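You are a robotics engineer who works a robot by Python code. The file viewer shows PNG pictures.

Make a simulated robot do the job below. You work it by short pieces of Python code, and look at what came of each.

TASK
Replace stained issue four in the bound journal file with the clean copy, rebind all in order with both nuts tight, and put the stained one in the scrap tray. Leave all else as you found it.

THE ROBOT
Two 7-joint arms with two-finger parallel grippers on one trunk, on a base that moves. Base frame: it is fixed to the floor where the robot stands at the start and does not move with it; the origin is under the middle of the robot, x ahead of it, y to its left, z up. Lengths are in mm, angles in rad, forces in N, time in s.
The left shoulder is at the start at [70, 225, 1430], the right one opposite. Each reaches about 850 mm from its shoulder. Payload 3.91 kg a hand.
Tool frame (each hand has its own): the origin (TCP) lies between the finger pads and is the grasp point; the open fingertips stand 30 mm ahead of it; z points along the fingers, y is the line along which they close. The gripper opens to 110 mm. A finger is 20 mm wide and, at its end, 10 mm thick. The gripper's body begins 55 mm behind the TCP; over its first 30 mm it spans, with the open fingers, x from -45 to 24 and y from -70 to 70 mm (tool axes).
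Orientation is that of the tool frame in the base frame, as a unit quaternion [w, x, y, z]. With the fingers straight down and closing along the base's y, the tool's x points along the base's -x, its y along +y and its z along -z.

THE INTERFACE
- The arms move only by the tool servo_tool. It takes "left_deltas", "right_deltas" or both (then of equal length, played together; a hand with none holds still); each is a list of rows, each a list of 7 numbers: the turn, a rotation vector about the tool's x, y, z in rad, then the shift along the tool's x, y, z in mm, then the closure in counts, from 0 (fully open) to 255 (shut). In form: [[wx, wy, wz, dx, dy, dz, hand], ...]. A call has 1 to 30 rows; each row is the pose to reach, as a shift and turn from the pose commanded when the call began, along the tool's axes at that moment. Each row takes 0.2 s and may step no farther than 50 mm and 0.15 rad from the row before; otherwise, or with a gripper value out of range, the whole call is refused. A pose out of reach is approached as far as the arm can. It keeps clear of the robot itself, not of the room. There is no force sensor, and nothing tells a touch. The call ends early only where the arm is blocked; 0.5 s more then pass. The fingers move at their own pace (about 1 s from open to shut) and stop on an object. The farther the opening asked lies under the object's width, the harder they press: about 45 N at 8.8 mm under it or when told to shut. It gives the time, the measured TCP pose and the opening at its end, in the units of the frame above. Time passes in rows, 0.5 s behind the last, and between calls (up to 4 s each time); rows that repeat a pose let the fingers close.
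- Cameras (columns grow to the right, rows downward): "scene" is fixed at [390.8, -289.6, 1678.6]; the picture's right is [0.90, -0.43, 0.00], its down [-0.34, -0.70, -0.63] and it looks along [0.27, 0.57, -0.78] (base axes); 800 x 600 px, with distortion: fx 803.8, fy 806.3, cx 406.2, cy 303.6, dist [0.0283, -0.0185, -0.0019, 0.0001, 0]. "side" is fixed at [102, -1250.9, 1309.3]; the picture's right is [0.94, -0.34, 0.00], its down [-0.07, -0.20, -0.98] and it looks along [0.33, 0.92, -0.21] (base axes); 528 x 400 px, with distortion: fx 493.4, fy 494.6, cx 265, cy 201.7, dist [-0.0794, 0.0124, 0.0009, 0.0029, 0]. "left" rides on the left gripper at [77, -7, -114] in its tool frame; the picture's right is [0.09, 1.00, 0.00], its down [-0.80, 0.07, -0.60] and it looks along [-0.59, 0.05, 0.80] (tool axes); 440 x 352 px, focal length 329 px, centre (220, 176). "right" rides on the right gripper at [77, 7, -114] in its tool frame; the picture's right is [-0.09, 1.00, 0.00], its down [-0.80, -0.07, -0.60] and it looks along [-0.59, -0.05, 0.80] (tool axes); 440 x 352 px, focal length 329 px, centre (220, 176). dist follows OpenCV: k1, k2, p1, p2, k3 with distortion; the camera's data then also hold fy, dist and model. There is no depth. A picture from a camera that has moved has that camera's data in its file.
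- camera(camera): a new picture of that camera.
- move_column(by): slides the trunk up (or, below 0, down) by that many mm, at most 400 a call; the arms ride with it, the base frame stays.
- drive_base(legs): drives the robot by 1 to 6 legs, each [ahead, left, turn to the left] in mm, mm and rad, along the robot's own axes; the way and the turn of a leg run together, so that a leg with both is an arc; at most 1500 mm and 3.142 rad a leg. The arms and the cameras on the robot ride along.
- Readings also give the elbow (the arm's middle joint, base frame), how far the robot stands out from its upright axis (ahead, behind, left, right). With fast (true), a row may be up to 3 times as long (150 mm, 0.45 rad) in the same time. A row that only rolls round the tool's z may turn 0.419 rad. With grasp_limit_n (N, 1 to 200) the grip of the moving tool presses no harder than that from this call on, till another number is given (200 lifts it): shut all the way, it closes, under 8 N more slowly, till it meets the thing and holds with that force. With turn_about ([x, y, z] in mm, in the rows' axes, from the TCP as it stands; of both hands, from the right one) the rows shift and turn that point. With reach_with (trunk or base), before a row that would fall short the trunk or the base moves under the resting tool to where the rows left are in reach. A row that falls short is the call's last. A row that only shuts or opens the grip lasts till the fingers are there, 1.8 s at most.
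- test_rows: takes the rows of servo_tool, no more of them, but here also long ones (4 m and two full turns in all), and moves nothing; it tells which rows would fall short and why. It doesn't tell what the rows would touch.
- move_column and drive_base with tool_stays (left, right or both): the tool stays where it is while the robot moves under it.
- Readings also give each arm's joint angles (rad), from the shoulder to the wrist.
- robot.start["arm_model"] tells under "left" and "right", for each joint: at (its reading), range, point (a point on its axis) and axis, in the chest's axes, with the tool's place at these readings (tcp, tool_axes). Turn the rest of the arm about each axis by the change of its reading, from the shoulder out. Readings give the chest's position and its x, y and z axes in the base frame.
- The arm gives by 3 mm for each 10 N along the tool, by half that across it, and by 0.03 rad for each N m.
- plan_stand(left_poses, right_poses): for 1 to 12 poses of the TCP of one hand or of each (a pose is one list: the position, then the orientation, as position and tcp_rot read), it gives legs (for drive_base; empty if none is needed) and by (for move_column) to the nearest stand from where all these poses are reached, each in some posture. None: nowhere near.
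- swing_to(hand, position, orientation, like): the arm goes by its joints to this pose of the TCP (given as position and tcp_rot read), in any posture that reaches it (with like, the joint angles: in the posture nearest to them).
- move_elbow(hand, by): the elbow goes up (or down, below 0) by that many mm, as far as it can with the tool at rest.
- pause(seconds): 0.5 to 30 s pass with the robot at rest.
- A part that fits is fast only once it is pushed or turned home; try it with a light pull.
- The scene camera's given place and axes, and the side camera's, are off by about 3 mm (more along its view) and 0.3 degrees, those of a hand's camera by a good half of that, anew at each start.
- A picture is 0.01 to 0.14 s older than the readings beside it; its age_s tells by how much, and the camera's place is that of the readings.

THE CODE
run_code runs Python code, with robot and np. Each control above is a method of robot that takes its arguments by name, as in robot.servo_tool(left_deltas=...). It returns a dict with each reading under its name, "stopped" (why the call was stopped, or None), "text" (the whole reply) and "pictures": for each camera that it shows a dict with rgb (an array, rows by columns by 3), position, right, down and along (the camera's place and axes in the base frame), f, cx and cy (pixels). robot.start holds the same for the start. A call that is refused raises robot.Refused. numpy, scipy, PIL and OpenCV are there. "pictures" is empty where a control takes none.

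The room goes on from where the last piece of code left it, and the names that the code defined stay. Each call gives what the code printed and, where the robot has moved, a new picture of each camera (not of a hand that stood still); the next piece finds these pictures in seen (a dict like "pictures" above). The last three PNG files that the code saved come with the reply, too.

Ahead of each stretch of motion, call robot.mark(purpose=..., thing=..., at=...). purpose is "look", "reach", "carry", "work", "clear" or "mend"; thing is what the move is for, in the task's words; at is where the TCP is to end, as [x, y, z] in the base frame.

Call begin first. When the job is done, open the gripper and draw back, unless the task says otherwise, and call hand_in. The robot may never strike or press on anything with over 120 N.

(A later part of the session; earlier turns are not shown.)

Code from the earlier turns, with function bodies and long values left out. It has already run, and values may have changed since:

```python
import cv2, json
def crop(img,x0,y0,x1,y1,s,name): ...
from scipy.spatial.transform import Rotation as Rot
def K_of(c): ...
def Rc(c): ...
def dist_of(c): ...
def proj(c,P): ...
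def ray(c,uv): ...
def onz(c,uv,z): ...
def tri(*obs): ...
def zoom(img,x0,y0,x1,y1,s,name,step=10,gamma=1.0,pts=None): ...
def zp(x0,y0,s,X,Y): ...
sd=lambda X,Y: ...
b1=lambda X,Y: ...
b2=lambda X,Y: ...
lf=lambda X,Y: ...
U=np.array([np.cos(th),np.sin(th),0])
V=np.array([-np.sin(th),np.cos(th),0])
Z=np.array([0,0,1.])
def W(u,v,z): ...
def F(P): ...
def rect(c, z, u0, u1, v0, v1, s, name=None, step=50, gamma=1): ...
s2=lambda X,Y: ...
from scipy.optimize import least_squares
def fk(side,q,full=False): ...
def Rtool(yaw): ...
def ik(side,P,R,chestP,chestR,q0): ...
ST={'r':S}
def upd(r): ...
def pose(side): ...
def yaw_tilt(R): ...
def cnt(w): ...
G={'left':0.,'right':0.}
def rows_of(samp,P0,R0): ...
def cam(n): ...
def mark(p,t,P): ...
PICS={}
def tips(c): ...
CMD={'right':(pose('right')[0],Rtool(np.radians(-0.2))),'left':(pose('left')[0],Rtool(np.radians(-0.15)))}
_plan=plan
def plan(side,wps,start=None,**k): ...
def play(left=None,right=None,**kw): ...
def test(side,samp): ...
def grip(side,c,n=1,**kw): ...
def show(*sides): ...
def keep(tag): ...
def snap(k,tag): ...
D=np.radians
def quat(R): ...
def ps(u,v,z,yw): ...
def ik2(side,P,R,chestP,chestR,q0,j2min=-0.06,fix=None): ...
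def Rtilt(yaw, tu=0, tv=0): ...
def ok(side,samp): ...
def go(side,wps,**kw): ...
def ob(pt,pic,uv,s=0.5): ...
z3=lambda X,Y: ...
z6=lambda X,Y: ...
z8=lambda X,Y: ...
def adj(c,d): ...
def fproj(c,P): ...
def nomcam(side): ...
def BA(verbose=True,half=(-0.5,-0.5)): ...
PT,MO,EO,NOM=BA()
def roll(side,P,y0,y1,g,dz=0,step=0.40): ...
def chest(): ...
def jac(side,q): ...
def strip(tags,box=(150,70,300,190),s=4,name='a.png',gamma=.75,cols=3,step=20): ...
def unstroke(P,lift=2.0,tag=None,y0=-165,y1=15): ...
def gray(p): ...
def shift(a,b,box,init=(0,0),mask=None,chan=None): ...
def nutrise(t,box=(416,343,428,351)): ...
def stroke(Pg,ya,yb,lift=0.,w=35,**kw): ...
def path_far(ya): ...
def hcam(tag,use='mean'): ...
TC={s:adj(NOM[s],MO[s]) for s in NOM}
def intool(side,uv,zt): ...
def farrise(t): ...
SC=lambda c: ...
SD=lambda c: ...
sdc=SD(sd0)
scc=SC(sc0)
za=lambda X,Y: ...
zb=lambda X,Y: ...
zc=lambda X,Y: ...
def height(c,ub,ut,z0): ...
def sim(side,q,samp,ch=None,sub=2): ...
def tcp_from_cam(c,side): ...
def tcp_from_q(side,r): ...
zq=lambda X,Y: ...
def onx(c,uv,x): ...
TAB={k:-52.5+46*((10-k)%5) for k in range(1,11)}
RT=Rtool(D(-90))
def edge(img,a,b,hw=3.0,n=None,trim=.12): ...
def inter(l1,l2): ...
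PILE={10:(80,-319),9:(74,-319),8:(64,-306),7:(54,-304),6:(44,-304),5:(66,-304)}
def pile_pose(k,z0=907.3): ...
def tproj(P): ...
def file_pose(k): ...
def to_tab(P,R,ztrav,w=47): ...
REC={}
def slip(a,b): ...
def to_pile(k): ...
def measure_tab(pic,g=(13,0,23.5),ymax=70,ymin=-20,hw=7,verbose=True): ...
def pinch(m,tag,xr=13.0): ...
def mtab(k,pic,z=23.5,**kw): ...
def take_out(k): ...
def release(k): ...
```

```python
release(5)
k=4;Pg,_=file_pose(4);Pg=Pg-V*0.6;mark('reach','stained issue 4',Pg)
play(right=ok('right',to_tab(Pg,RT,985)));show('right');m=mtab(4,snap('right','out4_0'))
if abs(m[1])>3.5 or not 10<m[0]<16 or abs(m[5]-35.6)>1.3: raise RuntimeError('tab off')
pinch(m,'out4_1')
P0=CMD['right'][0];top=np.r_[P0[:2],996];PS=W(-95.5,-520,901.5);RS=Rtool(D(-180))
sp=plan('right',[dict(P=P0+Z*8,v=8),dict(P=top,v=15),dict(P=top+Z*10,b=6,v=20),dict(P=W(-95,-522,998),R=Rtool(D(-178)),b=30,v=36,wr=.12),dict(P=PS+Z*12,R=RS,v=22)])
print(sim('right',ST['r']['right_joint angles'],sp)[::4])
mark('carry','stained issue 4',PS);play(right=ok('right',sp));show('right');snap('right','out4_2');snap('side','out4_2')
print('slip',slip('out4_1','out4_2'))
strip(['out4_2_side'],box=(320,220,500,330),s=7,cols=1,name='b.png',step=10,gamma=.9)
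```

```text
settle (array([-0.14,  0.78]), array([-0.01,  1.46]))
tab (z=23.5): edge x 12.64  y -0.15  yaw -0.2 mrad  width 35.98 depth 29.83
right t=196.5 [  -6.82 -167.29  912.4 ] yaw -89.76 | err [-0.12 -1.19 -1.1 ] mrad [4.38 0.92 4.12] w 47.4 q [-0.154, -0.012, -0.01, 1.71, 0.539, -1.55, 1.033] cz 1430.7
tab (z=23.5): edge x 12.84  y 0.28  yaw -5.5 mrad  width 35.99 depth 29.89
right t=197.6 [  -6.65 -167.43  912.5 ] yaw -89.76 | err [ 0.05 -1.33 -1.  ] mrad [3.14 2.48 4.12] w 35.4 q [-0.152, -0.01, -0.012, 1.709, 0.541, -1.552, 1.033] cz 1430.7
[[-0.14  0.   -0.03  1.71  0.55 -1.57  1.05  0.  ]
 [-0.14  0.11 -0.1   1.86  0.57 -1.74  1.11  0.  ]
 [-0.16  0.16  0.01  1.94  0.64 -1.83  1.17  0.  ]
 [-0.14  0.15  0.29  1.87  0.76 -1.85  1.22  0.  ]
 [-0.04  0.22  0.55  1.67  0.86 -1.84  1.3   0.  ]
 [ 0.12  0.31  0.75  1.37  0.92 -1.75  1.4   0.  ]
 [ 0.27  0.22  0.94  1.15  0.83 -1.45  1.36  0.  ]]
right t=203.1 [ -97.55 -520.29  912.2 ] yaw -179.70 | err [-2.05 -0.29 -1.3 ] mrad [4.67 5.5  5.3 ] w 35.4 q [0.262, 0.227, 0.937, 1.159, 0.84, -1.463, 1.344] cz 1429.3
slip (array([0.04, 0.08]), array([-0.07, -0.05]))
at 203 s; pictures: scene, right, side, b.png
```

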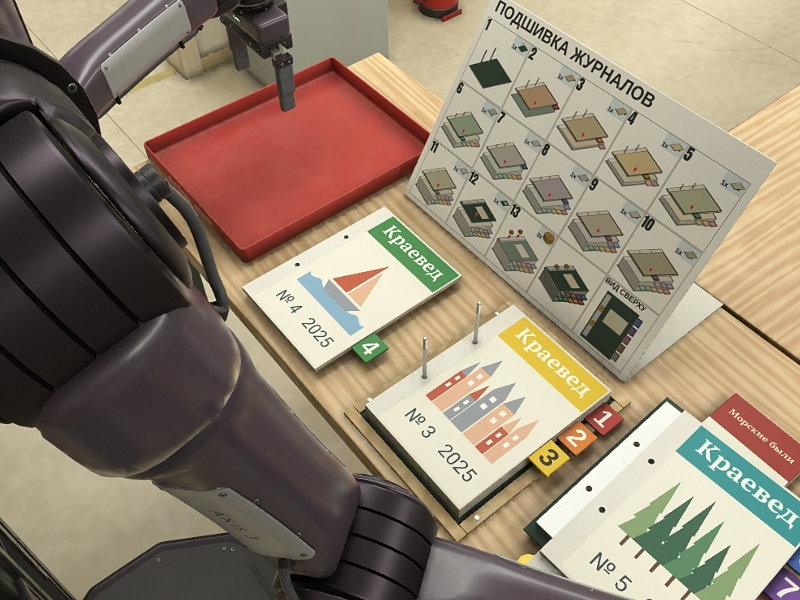

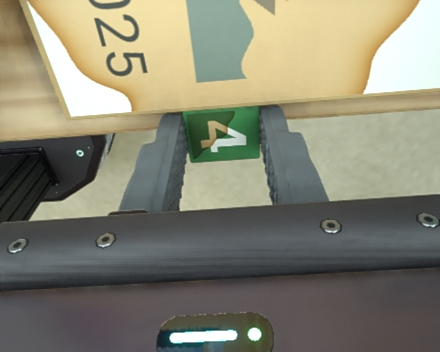

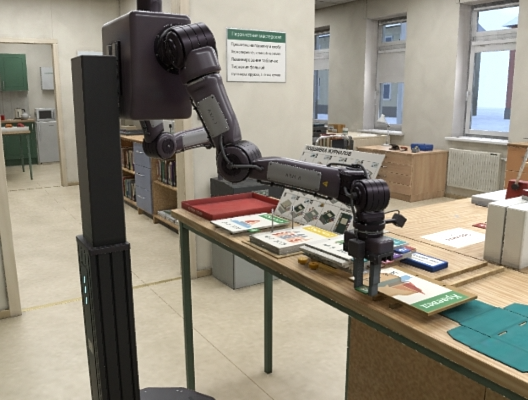

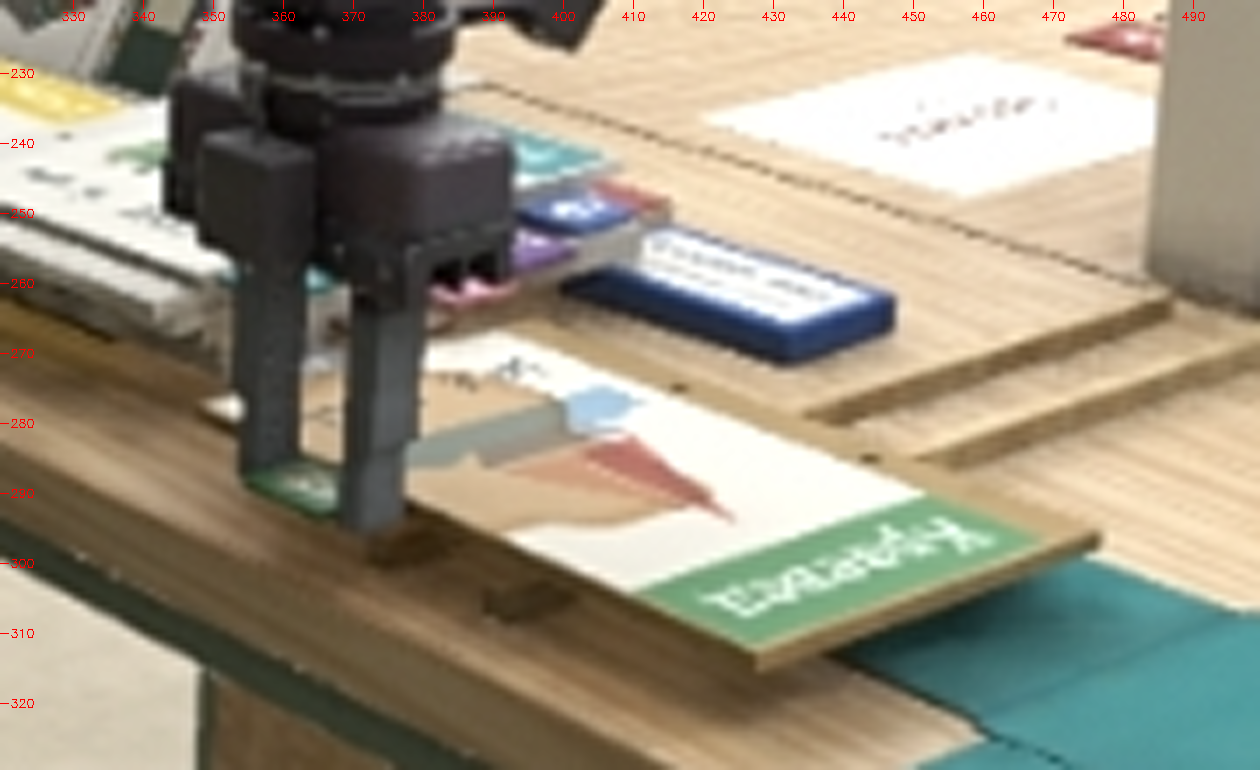

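```python
zs=lambda X,Y:zp(320,220,7,X,Y)
print(F(onz(sdc,zs(757,655),888.5)),F(onz(sdc,zs(1102,535),888.5)),F(onz(sdc,zs(680,387),888.5)),F(onz(sdc,zs(871,459),888.5)))
PS=W(-95,-518,900.5)
play(right=plan('right',[dict(P=PS,v=7)]));show('right');snap('right','out4_2')
REC['st']=dict(cmd=CMD['right'],meas=pose('right'))
mark('clear','stained issue 4',PS+Z*30);grip('right',cnt(47));c=snap('right','out4_3');print('settle',slip('out4_2','out4_3'));REC['st']['m']=mtab(4,c);show('right')
snap('side','out4_3');strip(['out4_3_side'],box=(320,220,500,330),s=7,cols=1,name='b.png',step=10,gamma=.9)
```

```text
[ -84.14 -685.55  888.5 ] [  75.34 -688.94  888.5 ] [  68.84 -527.58  888.5 ] [  68.29 -607.61  888.5 ]
right t=204.2 [ -95.25 -517.54  900.  ] yaw 179.84 | err [-0.25  0.46 -0.5 ] mrad [-6.19 -1.29 -2.87] w 35.4 q [0.284, 0.204, 0.979, 1.136, 0.815, -1.403, 1.346] cz 1429.4
settle (array([0.71, 2.1 ]), array([0.05, 1.8 ]))
tab (z=23.5): edge x 12.24  y 0.19  yaw -3.7 mrad  width 36.24 depth 30.28
right t=205.0 [ -95.9  -518.11  898.3 ] yaw 179.85 | err [-0.9  -0.11 -2.2 ] mrad [ 4.67  5.5  -2.64] w 47.3 q [0.284, 0.211, 0.972, 1.122, 0.817, -1.407, 1.349] cz 1429.3
at 205 s; pictures: scene, right, side, b.png
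```

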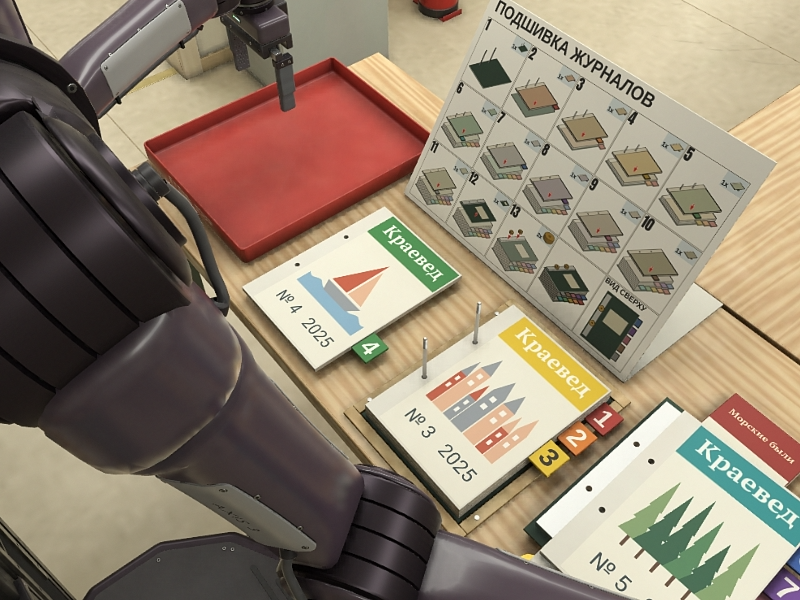

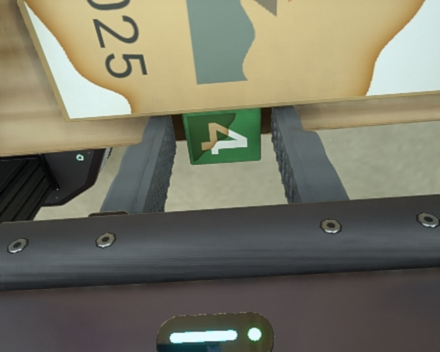

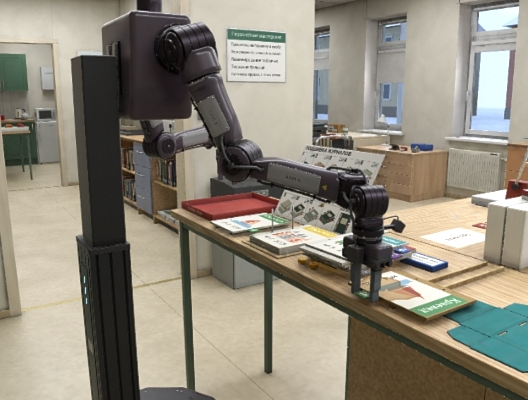

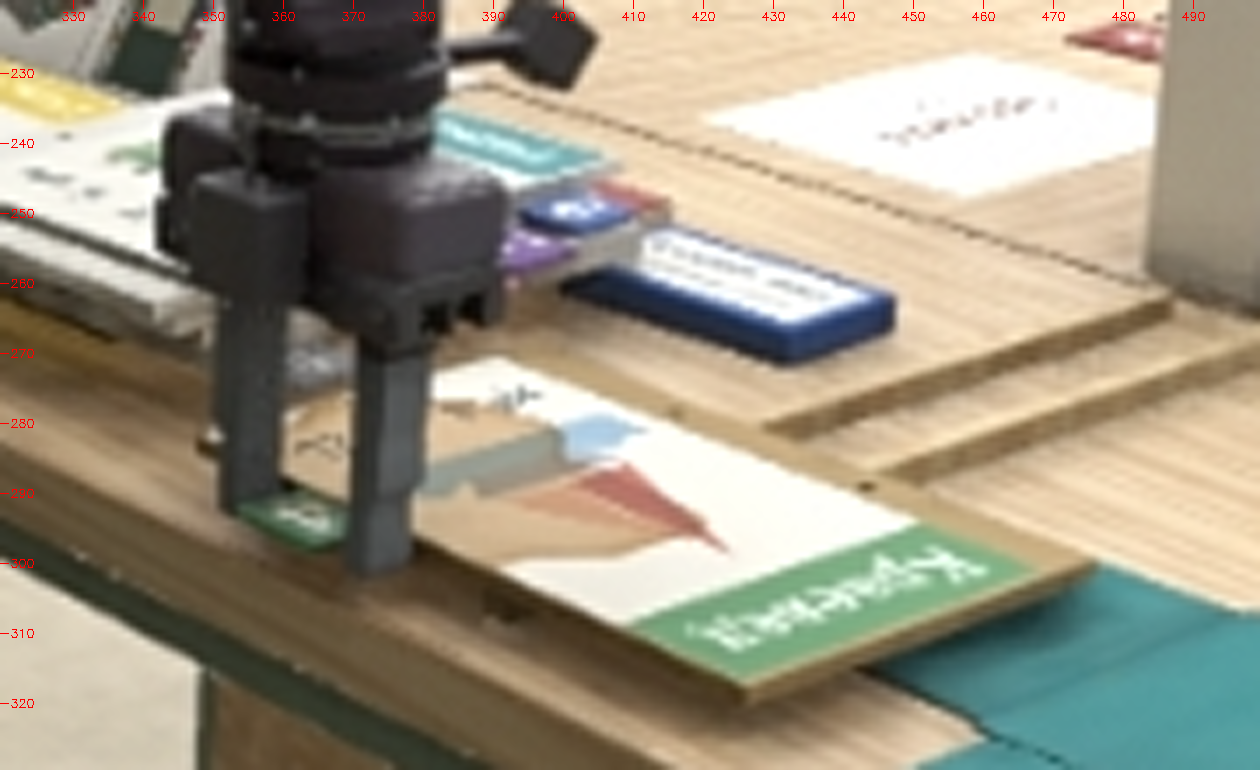

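```python
keep('x')
rect(scc,876.8,-110,160,50,275,4,'a.png',step=20)
M_=W(39.3,-2,966);cL=TC['left'];Rcl=np.array([cL['right'],cL['down'],cL['along']])
def obs_pose(d,el,az,rollc,px=(215,100)):
    dirn=-(np.cos(el)*(V*np.cos(az)-U*np.sin(az))+Z*np.sin(el));C=M_-dirn*d
    rt=ray(cL,px)[1]   # ray in tool frame
    a=np.cross(rt,[0,1,0]);a/=np.linalg.norm(a);b=np.cross(rt,a)
    A=np.cross(dirn,U);A/=np.linalg.norm(A);B=np.cross(dirn,A)
    R=np.column_stack([dirn,A,B])@np.column_stack([rt,a,b]).T
    R=Rot.from_rotvec(dirn*rollc).as_matrix()@R
    return C-R@cL['position'],R
ql=ST['r']['left_joint angles']
for el in(40,):
  for az in(0,25):
    for rl in range(0,360,45):
        P,R=obs_pose(235,D(el),D(az),D(rl))
        sp=_plan('left',[dict(P=P,R=R)],start=CMD['left']);o=sim('left',ql,sp[::2]+sp[-1:])
        tp=[F(P+R@np.array([0,y,30])).round() for y in(-60,60)]
        print(el,az,rl,len(sp),F(P).round(),o[-1],'minj2 %.2f'%o[:,1].min(),tp)
```

```text
40 0 0 15 [  42.   61. 1050.] [ 0.06 -0.39 -0.28  1.7   0.52 -1.76 -1.79  0.  ] minj2 -0.39 [array([ -19.,   48., 1024.]), array([ 101.,   46., 1022.])]
40 0 45 20 [  24.   64. 1046.] [-0.14 -0.38 -0.02  1.86 -1.05 -1.35 -1.26  0.  ] minj2 -0.38 [array([-10.,  77., 990.]), array([  75.,   20., 1053.])]
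40 0 90 25 [  16.   74. 1034.] [-0.15  0.21 -0.3   1.9  -0.85 -0.62 -1.66  0.  ] minj2 -0.08 [array([ 27.,  93., 970.]), array([  27.,   14., 1061.])]
40 0 135 22 [  21.   86. 1020.] [  0.57  -0.4    0.97   1.08   1.32  -1.98   0.44 151.43] minj2 -0.40 [array([ 72.,  88., 977.]), array([ -13.,   31., 1040.])]
40 0 180 17 [  37.   91. 1013.] [ 0.66 -0.38  0.92  0.77  1.28 -1.96 -0.24 75.7 ] minj2 -0.38 [array([  97.,   63., 1006.]), array([ -23.,   62., 1004.])]
40 0 225 13 [  54.   88. 1017.] [ 0.8  -0.34  0.64  0.46  1.44 -1.98 -0.98 35.02] minj2 -0.35 [array([  89.,   35., 1040.]), array([  4.,  88., 973.])]
40 0 270 12 [  63.   78. 1029.] [ 0.82 -0.38  0.3   0.48  1.39 -1.98 -1.5  33.8 ] minj2 -0.38 [array([  51.,   19., 1059.]), array([ 51.,  94., 965.])]
40 0 315 12 [  58.   66. 1043.] [ 0.35 -0.39 -0.13  1.27  0.91 -1.98 -1.51 18.26] minj2 -0.39 [array([   7.,   24., 1052.]), array([ 92.,  77., 986.])]
40 25 0 13 [   9.   53. 1050.] [-0.18 -0.17 -0.4   1.96 -0.3  -1.43 -0.76  0.  ] minj2 -0.20 [array([ -40.,   29., 1011.]), array([  74.,   56., 1035.])]
40 25 45 19 [  -8.   52. 1042.] [ 0.12  0.49 -1.    2.05  0.01 -1.05 -0.91  0.  ] minj2 0.00 [array([-32.,  61., 980.]), array([  49.,   22., 1059.])]
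40 25 90 24 [ -16.   61. 1028.] [ 0.31  0.7  -1.41  2.01  0.43 -0.6  -1.59  0.  ] minj2 0.08 [array([  4.,  87., 970.]), array([   4.,    4., 1056.])]
40 25 135 23 [ -11.   74. 1016.] [  0.56  -0.18   1.52   0.84   1.4   -1.96  -0.21 259.99] minj2 -0.18 [array([ 46.,  92., 986.]), array([ -34.,   12., 1028.])]
40 25 180 18 [   4.   84. 1013.] [  0.61  -0.36   1.16   0.88   1.47  -1.96  -0.72 140.05] minj2 -0.36 [array([  70.,   72., 1019.]), array([-43.,  42., 991.])]
40 25 225 13 [  20.   85. 1021.] [  0.57  -0.37   0.79   1.02   1.03  -1.99  -0.78 137.94] minj2 -0.37 [array([  61.,   40., 1049.]), array([-18.,  76., 967.])]
40 25 270 12 [  29.   76. 1035.] [ 0.03 -0.39 -0.21  1.65  1.4  -1.99 -1.18 38.31] minj2 -0.39 [array([  26.,   14., 1060.]), array([ 27.,  94., 970.])]
40 25 315 13 [  24.   63. 1047.] [ 0.04 -0.37 -0.34  1.72  1.07 -1.77 -1.43  0.  ] minj2 -0.37 [array([ -16.,    9., 1044.]), array([ 65.,  85., 998.])]
at 205 s; pictures: a.png
```

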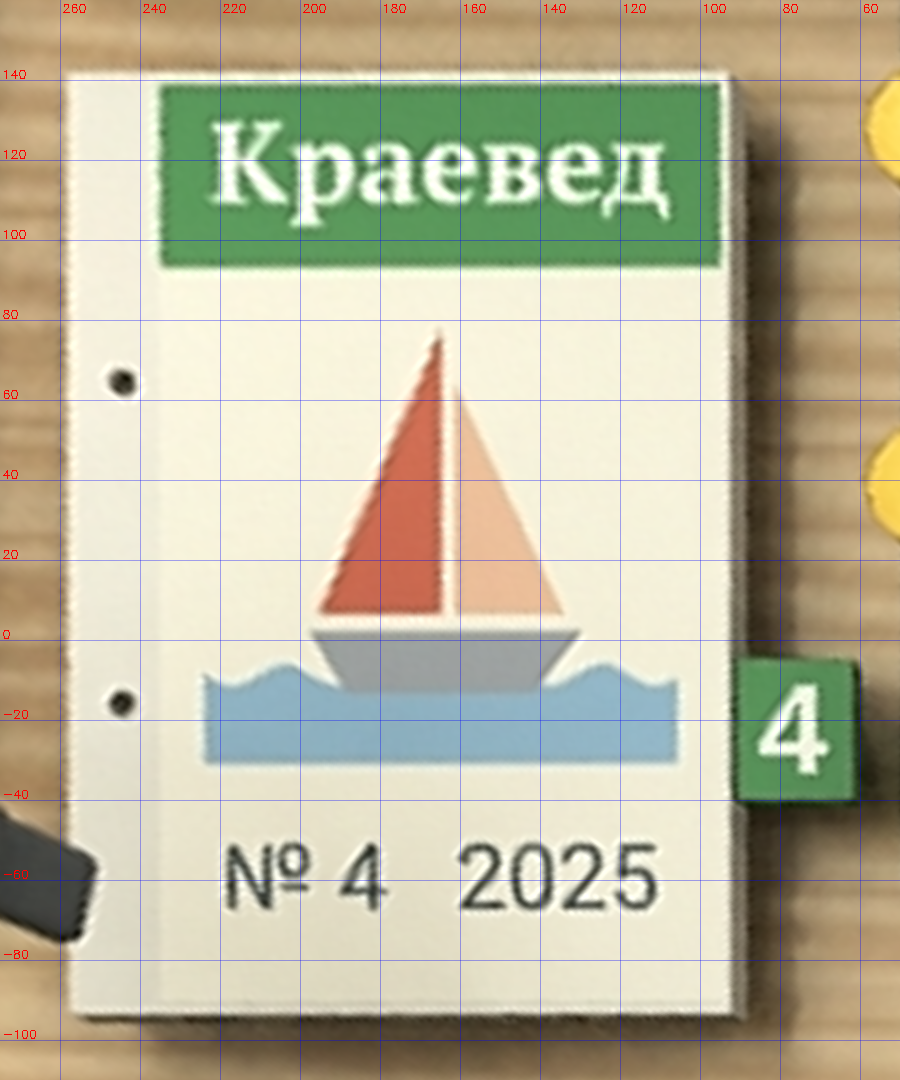

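```python
PCl=W(-21.7,79.2,900.2)
P0=CMD['right'][0]
sp=plan('right',[dict(P=P0+Z*14,v=16,g=cnt(48)),dict(P=np.r_[P0[:2],1005],b=40),dict(P=W(-24,82,1012),R=RT,b=22,v=42),dict(P=PCl+Z*18,v=26),dict(P=PCl,v=8)])
# clearance of the fingertips over the posts
print(min(F(p)[2]-30 for p,_,_ in sp if abs(F(p)[1])<45),len(sp))
mark('reach','clean copy',PCl);play(right=ok('right',sp));show('right');m=mtab(4,snap('right','in4_0'))
for el in(38,44):
  for az in(15,25,35):
    for rl in(15,25,35,45):
        P,R=obs_pose(235,D(el),D(az),D(rl),px=(215,95))
        sp=_plan('left',[dict(P=P,R=R)],start=CMD['left']);o=sim('left',ql,sp[::2]+sp[-1:])
        tp=[F(P+R@np.array([0,y,30])).round() for y in(-60,60)]
        px=fproj(cL,(np.array([W(-.7,-2,958),W(79.3,-2,958),W(-.7,-2,975),W(79.3,-2,975)])-P)@R).round().astype(int).tolist()
        print(el,az,rl,o[-1][:7],'minj2 %.2f'%o[:,1].min(),tp,px)
```

```text
980.8115298739729 25
right t=210.9 [-21.13  79.56 900.  ] yaw -90.18 | err [ 0.57  0.36 -0.2 ] mrad [-2.81  0.33 -3.07] w 47.3 q [-0.003, -0.033, -0.681, 1.499, 0.513, -1.508, 1.737] cz 1430.3
tab (z=23.5): edge x 12.37  y -0.70  yaw 4.1 mrad  width 36.21 depth 29.92
38 15 15 [-0.23 -0.32 -0.23  1.94 -0.49 -1.4  -1.07] minj2 -0.32 [array([ -34.,   47., 1004.]), array([  80.,   44., 1042.])] [[155, 97], [265, 77], [160, 116], [273, 94]]
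38 15 25 [-0.24 -0.21 -0.28  1.97 -0.53 -1.3  -1.1 ] minj2 -0.23 [array([-33.,  54., 996.]), array([  74.,   37., 1048.])] [[157, 107], [262, 68], [165, 126], [273, 84]]
38 15 35 [-0.24 -0.06 -0.36  1.99 -0.53 -1.18 -1.12] minj2 -0.16 [array([-30.,  60., 989.]), array([  66.,   31., 1053.])] [[160, 117], [257, 59], [171, 134], [270, 74]]
38 15 45 [-0.22  0.1  -0.45  2.01 -0.48 -1.05 -1.15] minj2 -0.11 [array([-26.,  67., 982.]), array([  58.,   25., 1058.])] [[165, 126], [250, 52], [179, 141], [266, 64]]
38 25 15 [-0.19  0.01 -0.5   2.   -0.3  -1.26 -0.8 ] minj2 -0.13 [array([-42.,  38., 999.]), array([  68.,   45., 1046.])] [[155, 97], [261, 78], [162, 116], [271, 94]]
38 25 25 [-0.13  0.18 -0.63  2.02 -0.24 -1.17 -0.81] minj2 -0.09 [array([-41.,  45., 991.]), array([  63.,   38., 1052.])] [[157, 107], [258, 69], [167, 125], [271, 84]]
38 25 35 [-0.04  0.34 -0.79  2.04 -0.12 -1.08 -0.86] minj2 -0.05 [array([-38.,  52., 984.]), array([  55.,   30., 1056.])] [[160, 117], [253, 62], [173, 133], [268, 74]]
38 25 45 [ 0.04  0.46 -0.94  2.05  0.03 -0.99 -0.97] minj2 -0.01 [array([-34.,  59., 978.]), array([  47.,   24., 1060.])] [[165, 127], [247, 55], [180, 139], [264, 65]]
38 35 15 [ 0.08  0.35 -0.93  2.03 -0.01 -1.22 -0.49] minj2 -0.04 [array([-48.,  28., 993.]), array([  57.,   43., 1050.])] [[156, 97], [257, 79], [166, 115], [268, 94]]
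38 35 25 [ 0.25  0.46 -1.16  2.03  0.12 -1.19 -0.52] minj2 -0.01 [array([-47.,  36., 986.]), array([  51.,   35., 1055.])] [[158, 107], [254, 72], [170, 123], [268, 85]]
38 35 35 [ 0.43  0.53 -1.41  2.03  0.3  -1.15 -0.61] minj2 0.02 [array([-44.,  44., 980.]), array([  44.,   27., 1059.])] [[161, 117], [249, 65], [176, 131], [266, 75]]
38 35 45 [ 0.58  0.54 -1.64  2.02  0.5  -1.12 -0.75] minj2 0.05 [array([-40.,  52., 975.]), array([  37.,   19., 1061.])] [[166, 126], [244, 59], [183, 137], [262, 66]]
44 15 15 [-0.13 -0.2  -0.37  1.91 -0.43 -1.48 -0.95] minj2 -0.20 [array([ -33.,   44., 1010.]), array([  81.,   35., 1045.])] [[156, 98], [266, 77], [160, 115], [274, 93]]
44 15 25 [-0.13 -0.1  -0.42  1.95 -0.47 -1.39 -0.98] minj2 -0.13 [array([ -32.,   51., 1003.]), array([  75.,   28., 1051.])] [[158, 108], [262, 68], [165, 125], [273, 83]]
44 15 35 [-0.12  0.03 -0.49  1.98 -0.49 -1.28 -1.01] minj2 -0.09 [array([-29.,  59., 996.]), array([  68.,   21., 1056.])] [[161, 118], [257, 60], [171, 133], [270, 73]]
44 15 45 [-0.08  0.17 -0.58  2.   -0.46 -1.17 -1.04] minj2 -0.05 [array([-25.,  66., 990.]), array([  59.,   15., 1060.])] [[166, 127], [251, 53], [178, 140], [266, 63]]
44 25 15 [-0.06  0.05 -0.6   1.97 -0.31 -1.38 -0.7 ] minj2 -0.07 [array([ -40.,   36., 1005.]), array([  71.,   36., 1050.])] [[155, 98], [262, 78], [162, 115], [272, 93]]
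44 25 25 [ 0.    0.19 -0.72  1.99 -0.29 -1.31 -0.71] minj2 -0.04 [array([-39.,  44., 998.]), array([  65.,   28., 1055.])] [[157, 108], [259, 70], [166, 124], [271, 83]]
44 25 35 [ 0.1   0.34 -0.87  2.02 -0.23 -1.22 -0.73] minj2 -0.00 [array([-36.,  52., 992.]), array([  58.,   20., 1059.])] [[161, 118], [254, 62], [172, 132], [269, 73]]
44 25 45 [ 0.21  0.46 -1.04  2.03 -0.1  -1.14 -0.8 ] minj2 0.01 [array([-32.,  59., 986.]), array([  49.,   14., 1062.])] [[166, 127], [248, 56], [179, 139], [265, 64]]
44 35 15 [ 0.16  0.29 -0.94  1.98 -0.15 -1.37 -0.41] minj2 -0.01 [array([-46.,  28., 999.]), array([  61.,   34., 1054.])] [[156, 98], [258, 80], [164, 114], [270, 93]]
44 35 25 [ 0.3   0.39 -1.12  2.   -0.11 -1.32 -0.41] minj2 0.02 [array([-45.,  36., 993.]), array([  55.,   25., 1058.])] [[157, 108], [255, 72], [169, 123], [269, 83]]
44 35 35 [ 0.47  0.47 -1.34  2.01 -0.02 -1.28 -0.43] minj2 0.04 [array([-42.,  44., 987.]), array([  48.,   17., 1061.])] [[161, 118], [251, 65], [174, 130], [267, 74]]
44 35 45 [ 0.67  0.51 -1.58  2.02  0.11 -1.25 -0.49] minj2 0.06 [array([-38.,  53., 983.]), array([  40.,    9., 1063.])] [[166, 128], [245, 59], [181, 137], [262, 64]]
at 211 s; pictures: scene, right, side
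```

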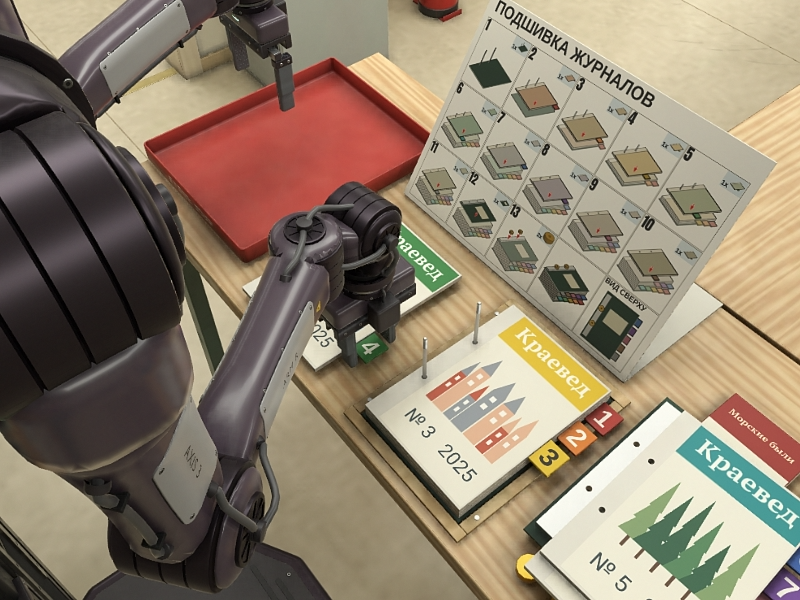

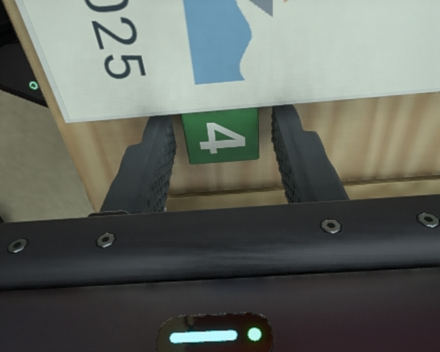

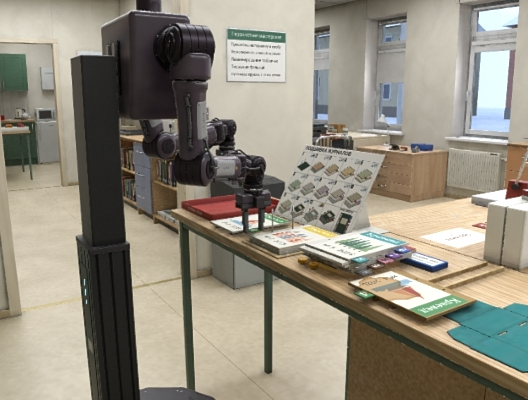

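```python
pinch(m,'in4_1')
PO,RO=obs_pose(235,D(38),D(27),D(38),px=(215,95))
P0=CMD['right'][0];PH=W(-6.5,-165.7,997)
spr=plan('right',[dict(P=P0+Z*8,v=8),dict(P=np.r_[P0[:2],1006],b=25,v=26),dict(P=PH+Z*8,b=6,v=36),dict(P=PH,v=7)])
spl=plan('left',[dict(P=PO,R=RO,v=36)])
spl=[(CMD['left'][0],CMD['left'][1],0)]*5+spl
N=max(len(spr),len(spl));print(len(spr),len(spl))
ex=lambda s,i:s[min(i,len(s)-1)]
print([int(min(F(ex(spl,i)[0]+ex(spl,i)[1]@np.array([0,y,30]))[1] for y in(-70,70))-(F(ex(spr,i)[0])[1]+178)) for i in range(N)])
print([int(F(p)[2]) for p,_,_ in spr],[int(F(p)[1]) for p,_,_ in spr])
def ok2(l,r):
    N=max(len(l),len(r));l=l+[l[-1]]*(N-len(l));r=r+[r[-1]]*(N-len(r));idx=np.linspace(0,N-1,min(N,30)).round().astype(int)
    t=robot.test_rows(left_deltas=rows_of([l[i] for i in idx],*CMD['left']),right_deltas=rows_of([r[i] for i in idx],*CMD['right']))['text']
    print(t);return 'fall short' not in t
if ok2(spl,spr):
    mark('carry','clean copy',PH);play(left=spl,right=spr);show()
    snap('right','in4_2');c=snap('left','in4_2');snap('scene','in4_2');print(slip('in4_1','in4_2'))
    zoom(c['rgb'],130,30,310,170,7,'a.png',gamma=1)
```

```text
right t=211.9 [-21.39  79.31 900.3 ] yaw -90.18 | err [0.31 0.11 0.1 ] mrad [-1.24  1.57 -3.07] w 34.9 q [-0.003, -0.035, -0.677, 1.501, 0.511, -1.51, 1.735] cz 1430.4
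14 23
[155, 155, 155, 155, 157, 176, 190, 199, 209, 220, 231, 240, 231, 210, 189, 168, 148, 127, 106, 85, 50, 22, 13]
[906, 920, 945, 970, 994, 1005, 1005, 1005, 1005, 1005, 1005, 1005, 1002, 997] [79, 79, 79, 79, 76, 50, 16, -17, -51, -86, -120, -152, -164, -165]
every row is in reach
left t=217.7 [ -10.76   52.05 1043.1 ] yaw -114.05 | err [-0.85  0.39  0.81] mrad [ 0.64  1.47 -3.9 ] w 109.9 q [0.04, 0.438, -0.937, 2.065, 0.03, -1.061, -0.878] cz 1430.4
right t=217.7 [  -6.57 -166.63  995.7 ] yaw -90.01 | err [-0.07 -0.93 -1.3 ] mrad [-4.05  1.89 -0.26] w 34.9 q [-0.143, 0.143, -0.106, 1.932, 0.546, -1.806, 1.159] cz 1430.4
(array([0.01, 0.01]), array([-0.04, -0.08]))
at 218 s; pictures: scene, right, left, side, a.png
```

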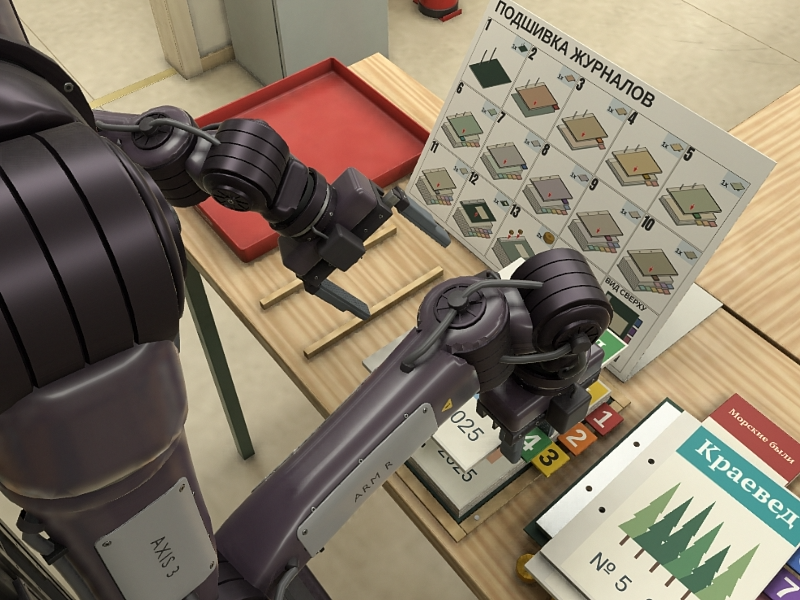

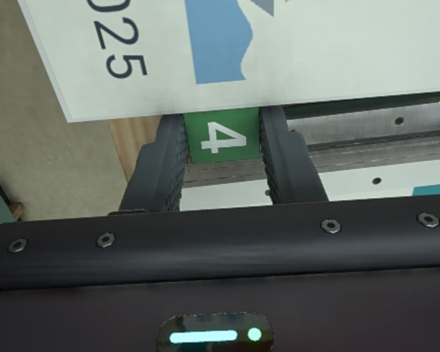

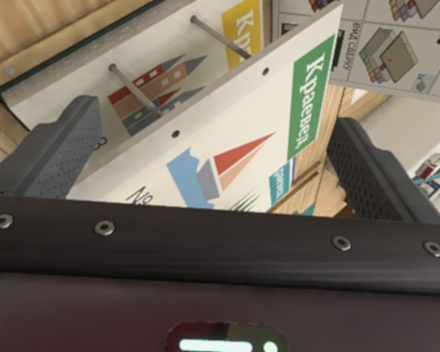

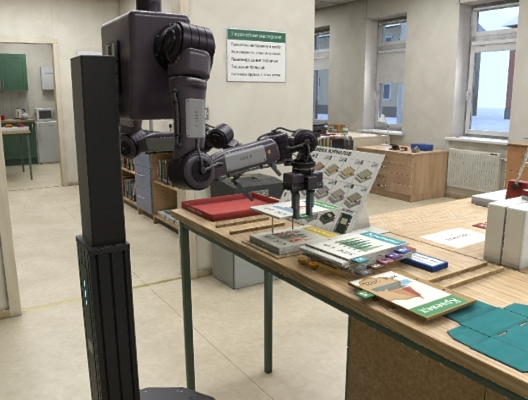

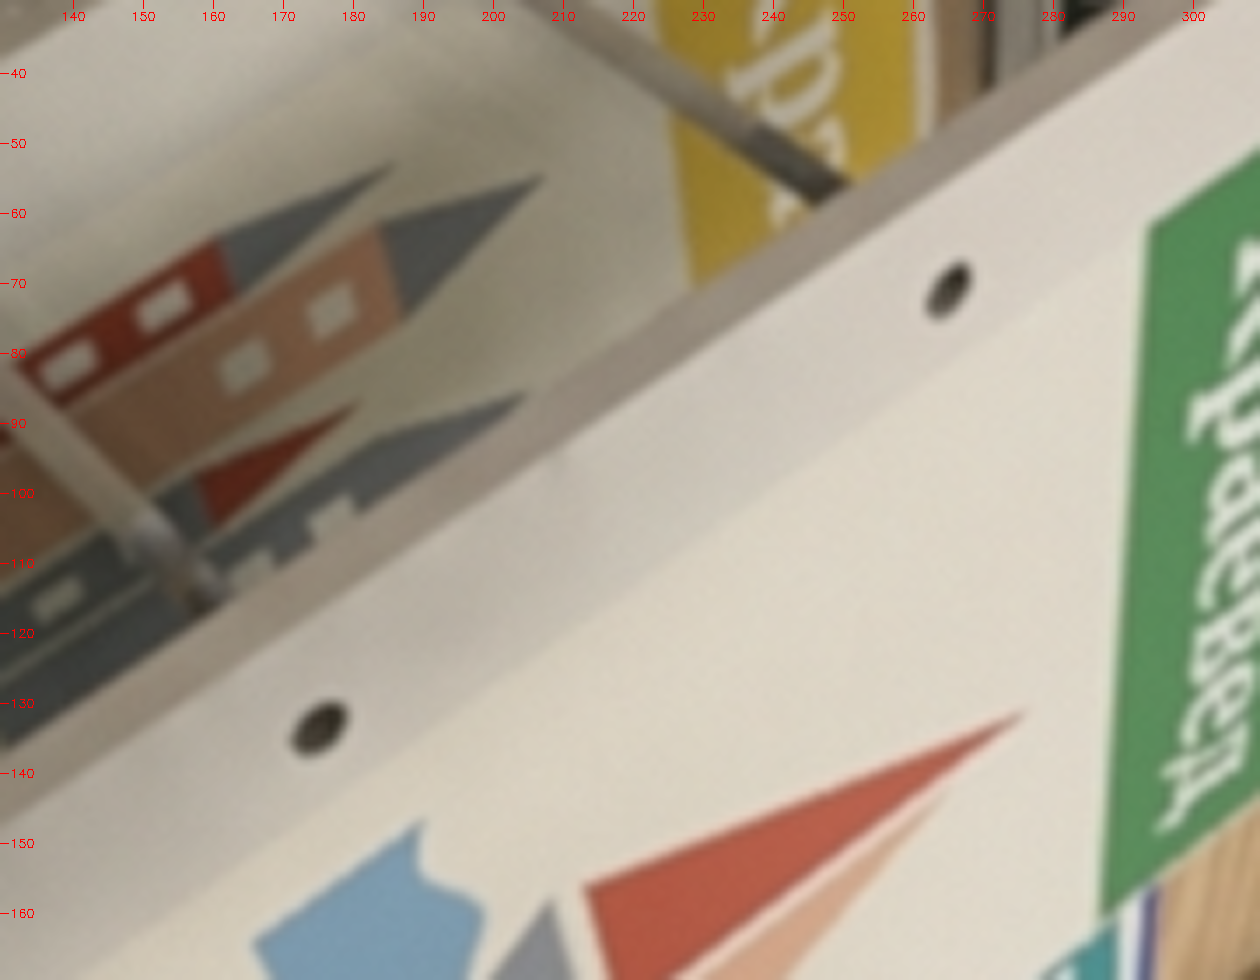

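```python
cl=adj(PICS['in4_2_left'],MO['left'])
POST=[W(-0.7,-2.0,0),W(79.3,-1.8,0)]
pp=[p+Z*z for p in POST for z in(883,920,945,959,972)]
zoom(cl['rgb'],0,0,360,215,4,'a.png',gamma=.8,pts=fproj(cl,pp),step=20)
zoom(cl['rgb'],95,5,275,145,7,'b.png',gamma=.7,step=10)
```

```text
at 218 s; pictures: a.png, b.png
```

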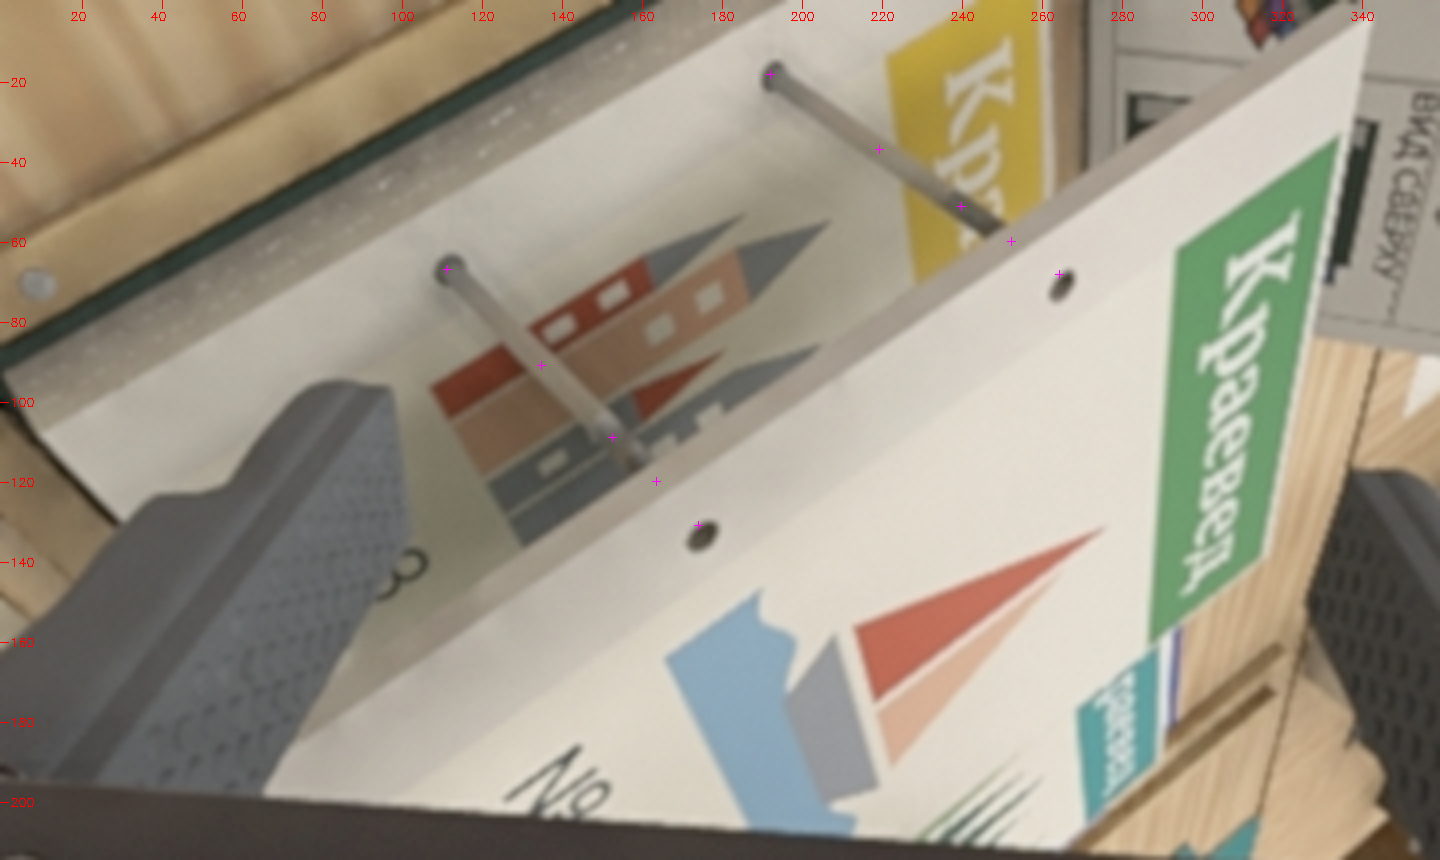

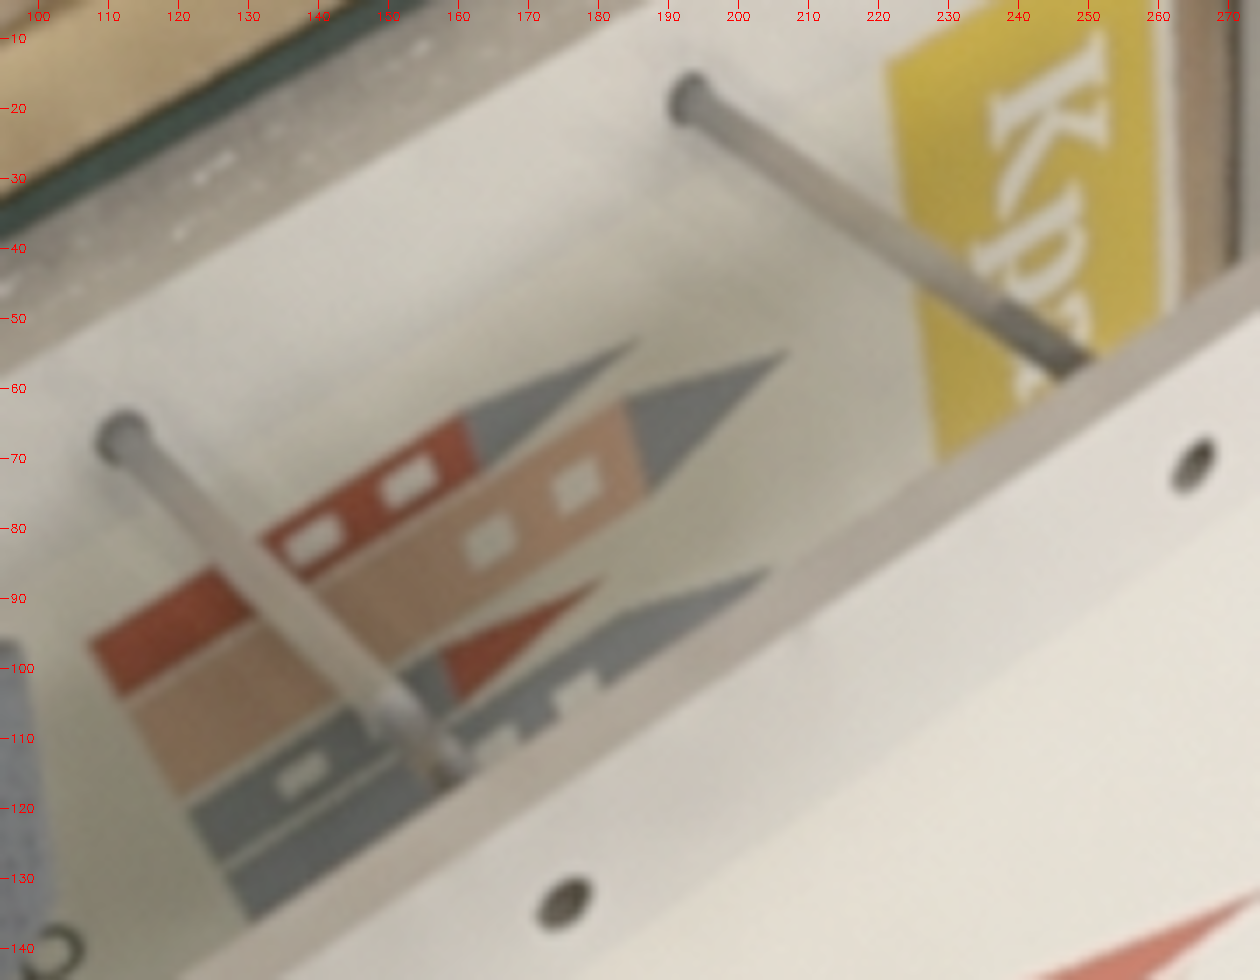

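```python
def blob(img,uv,r=7):
    g=cv2.cvtColor(img,cv2.COLOR_RGB2GRAY).astype(float);uv=np.array(uv,float)
    for it in range(3):
        x0,y0=int(round(uv[0])),int(round(uv[1]));yy,xx=np.mgrid[y0-r:y0+r+1,x0-r:x0+r+1];p=g[y0-r:y0+r+1,x0-r:x0+r+1]
        bg=np.percentile(p,70);dk=np.percentile(p,3)
        w=np.clip((bg-p)/(bg-dk)*2.5-0.4,0,1);w*=((xx-uv[0])**2+(yy-uv[1])**2<=r*r)
        uv=np.array([(w*xx).sum(),(w*yy).sum()])/w.sum()
    return uv,w.sum()
def post_lines(c,zr=(888,955),verbose=True):
    out=[]
    for p in POST:
        side=np.cross(p+Z*920-c['position'],Z);side/=np.linalg.norm(side)
        for za_,zb_ in zr if isinstance(zr,list) else [zr]:
            Ls=[edge(c['rgb'],fproj(c,p+Z*za_+side*s),fproj(c,p+Z*zb_+side*s),1.8,trim=0.0) for s in(-2.5,2.5)]
            for j in(0,1):
                out.append((p,(za_,zb_)[j],(Ls[0][j]+Ls[1][j])/2,np.linalg.norm(Ls[0][j]-Ls[1][j])))
                if verbose: print(F(p)[:2],out[-1][1:],out[-1][2]-fproj(c,p+Z*out[-1][1]))
    return out
def line_res(c,p,uv):
    a,b=fproj(c,p+Z*880),fproj(c,p+Z*970);d=(b-a)/np.linalg.norm(b-a);e=uv-a;return d[0]*e[1]-d[1]*e[0]
pl=post_lines(cl,[(889,912),(925,951)])
bases=[(POST[0]+Z*883.2,zp(95,5,7,123,438)),(POST[1]+Z*883.2,zp(95,5,7,690,99))]
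def refine(c,pl,bases):
    def f(d):
        cc=adj(c,d)
        return np.r_[[line_res(cc,p,uv)/.25 for p,z,uv,w in pl],np.ravel([(fproj(cc,P)-uv)/.4 for P,uv in bases]),d/[1.2,1.2,1.5,3,3,3]]
    r=least_squares(f,np.zeros(6));print('cam corr',r.x,'res',r.fun[:-6]);return adj(c,r.x)
CL=refine(cl,pl,bases)
def holes(c,pic,ztop,vk,sz=1.0,sv=1.0,guess=None):
    h=[blob(pic['rgb'],fproj(c,p+Z*ztop) if guess is None else guess[i]) for i,p in enumerate(POST)]
    def f(x):
        du,dv,z,yw,rl=x
        H=[p+U*du+V*(dv+yw*s*40e-3)+Z*(z+rl*s*40e-3) for p,s in zip(POST,(-1,1))]
        return np.r_[np.ravel([(fproj(c,P)-uv[0])/.12 for P,uv in zip(H,h)]),(z-ztop)/sz,(dv-vk)/sv,yw/4,rl/5]
    r=least_squares(f,[0,0,ztop,0,0]);sg=np.sqrt(np.diag(np.linalg.inv(r.jac.T@r.jac)))
    print('holes',h[0][0],h[1][0],'area %.0f %.0f'%(h[0][1],h[1][1]),'du,dv,z,yaw,roll',r.x,'+-',sg,'res',r.fun)
    return r.x
x=holes(CL,cl,995.7-23.5-.5,-0.2)
x=holes(CL,cl,995.7-23.5-.5,-0.2,sz=10,sv=10)
```

```text
[-0.7 -2. ] (889, array([115.3 ,  70.29]), np.float64(5.78054791681935)) [ 0.31 -0.3 ]
[-0.7 -2. ] (912, array([129.54,  85.31]), np.float64(6.294061270581344)) [ 0.04 -0.04]
[-0.7 -2. ] (925, array([138.64,  93.93]), np.float64(6.7810827174537955)) [ 0.36 -0.35]
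[-0.7 -2. ] (951, array([157.46, 113.39]), np.float64(7.601324336474876)) [ 0.2 -0.2]
[79.3 -1.8] (889, array([196.25,  21.04]), np.float64(5.6995590357447)) [-0.07  0.1 ]
[79.3 -1.8] (912, array([213.02,  32.83]), np.float64(6.284179508722257)) [-0.14  0.2 ]
[79.3 -1.8] (925, array([223.32,  39.64]), np.float64(6.760995945452429)) [ 0.02 -0.03]
[79.3 -1.8] (951, array([245.07,  54.86]), np.float64(6.194439402395202)) [-0.03  0.05]
cam corr [-0.29  0.09 -0.39 -1.02  0.09  1.24] res [-0.42  1.03 -0.78  0.06  0.28  0.7  -0.46 -0.14  0.31  0.52 -0.58 -0.2 ]
holes [175.23 133.56] [265.16  71.03] area 47 37 du,dv,z,yaw,roll [ -0.7   -1.08 973.06   0.43  -0.18] +- [0.16 0.34 0.29 3.22 2.89] res [-0.01 -0.09 -0.07 -0.01  1.36 -0.88  0.11 -0.04]
holes [175.23 133.56] [265.16  71.03] area 47 37 du,dv,z,yaw,roll [ -0.72  -1.05 973.1    0.2   -0.37] +- [0.17 0.38 0.32 3.4  3.03] res [-0.01 -0.02  0.01  0.02  0.14 -0.08  0.05 -0.07]
at 218 s; pictures: none, as the robot has not moved
```

```python
REFL=PICS['in4_2_left']
def leftcam(pic):
    """calibrated left camera; image shift of fixed things (frame, nail) is taken out"""
    s1=shift(REFL,pic,(2,55,30,90))[0];s2=shift(REFL,pic,(105,2,160,14))[0];s3=shift(REFL,pic,(352,4,436,70))[0]
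    c=dict(CL);c['rgb']=pic['rgb'];print('static shift',s1,s2,s3);return c
P=CMD['right'][0]+U*.7+V*1.0-Z*4
play(right=plan('right',[dict(P=P,v=5)]));show()
c=leftcam(snap('left','in4_3'));x=holes(c,c,969,0,sz=3,sv=3)
```

```text
left t=218.6 [ -10.56   52.01 1043.  ] yaw -114.05 | err [-0.66  0.35  0.71] mrad [ 0.64  1.47 -3.9 ] w 109.9 q [0.04, 0.438, -0.937, 2.063, 0.03, -1.061, -0.876] cz 1430.4
right t=218.6 [  -6.93 -164.7   991.9 ] yaw -90.01 | err [-1.13  0.   -1.1 ] mrad [-1.24  1.57 -0.26] w 34.9 q [-0.145, 0.134, -0.105, 1.92, 0.548, -1.789, 1.154] cz 1430.4
static shift [-0.03  0.21] [ 0.45 -0.05] [-0.08  0.23]
holes [171.09 127.7 ] [261.1   66.18] area 48 37 du,dv,z,yaw,roll [ -0.33   0.37 968.33  -1.07   1.87] +- [0.17 0.38 0.33 3.33 3.08] res [ 0.05  0.09 -0.05 -0.09 -0.22  0.12 -0.27  0.37]
at 219 s; pictures: scene, right, side
```

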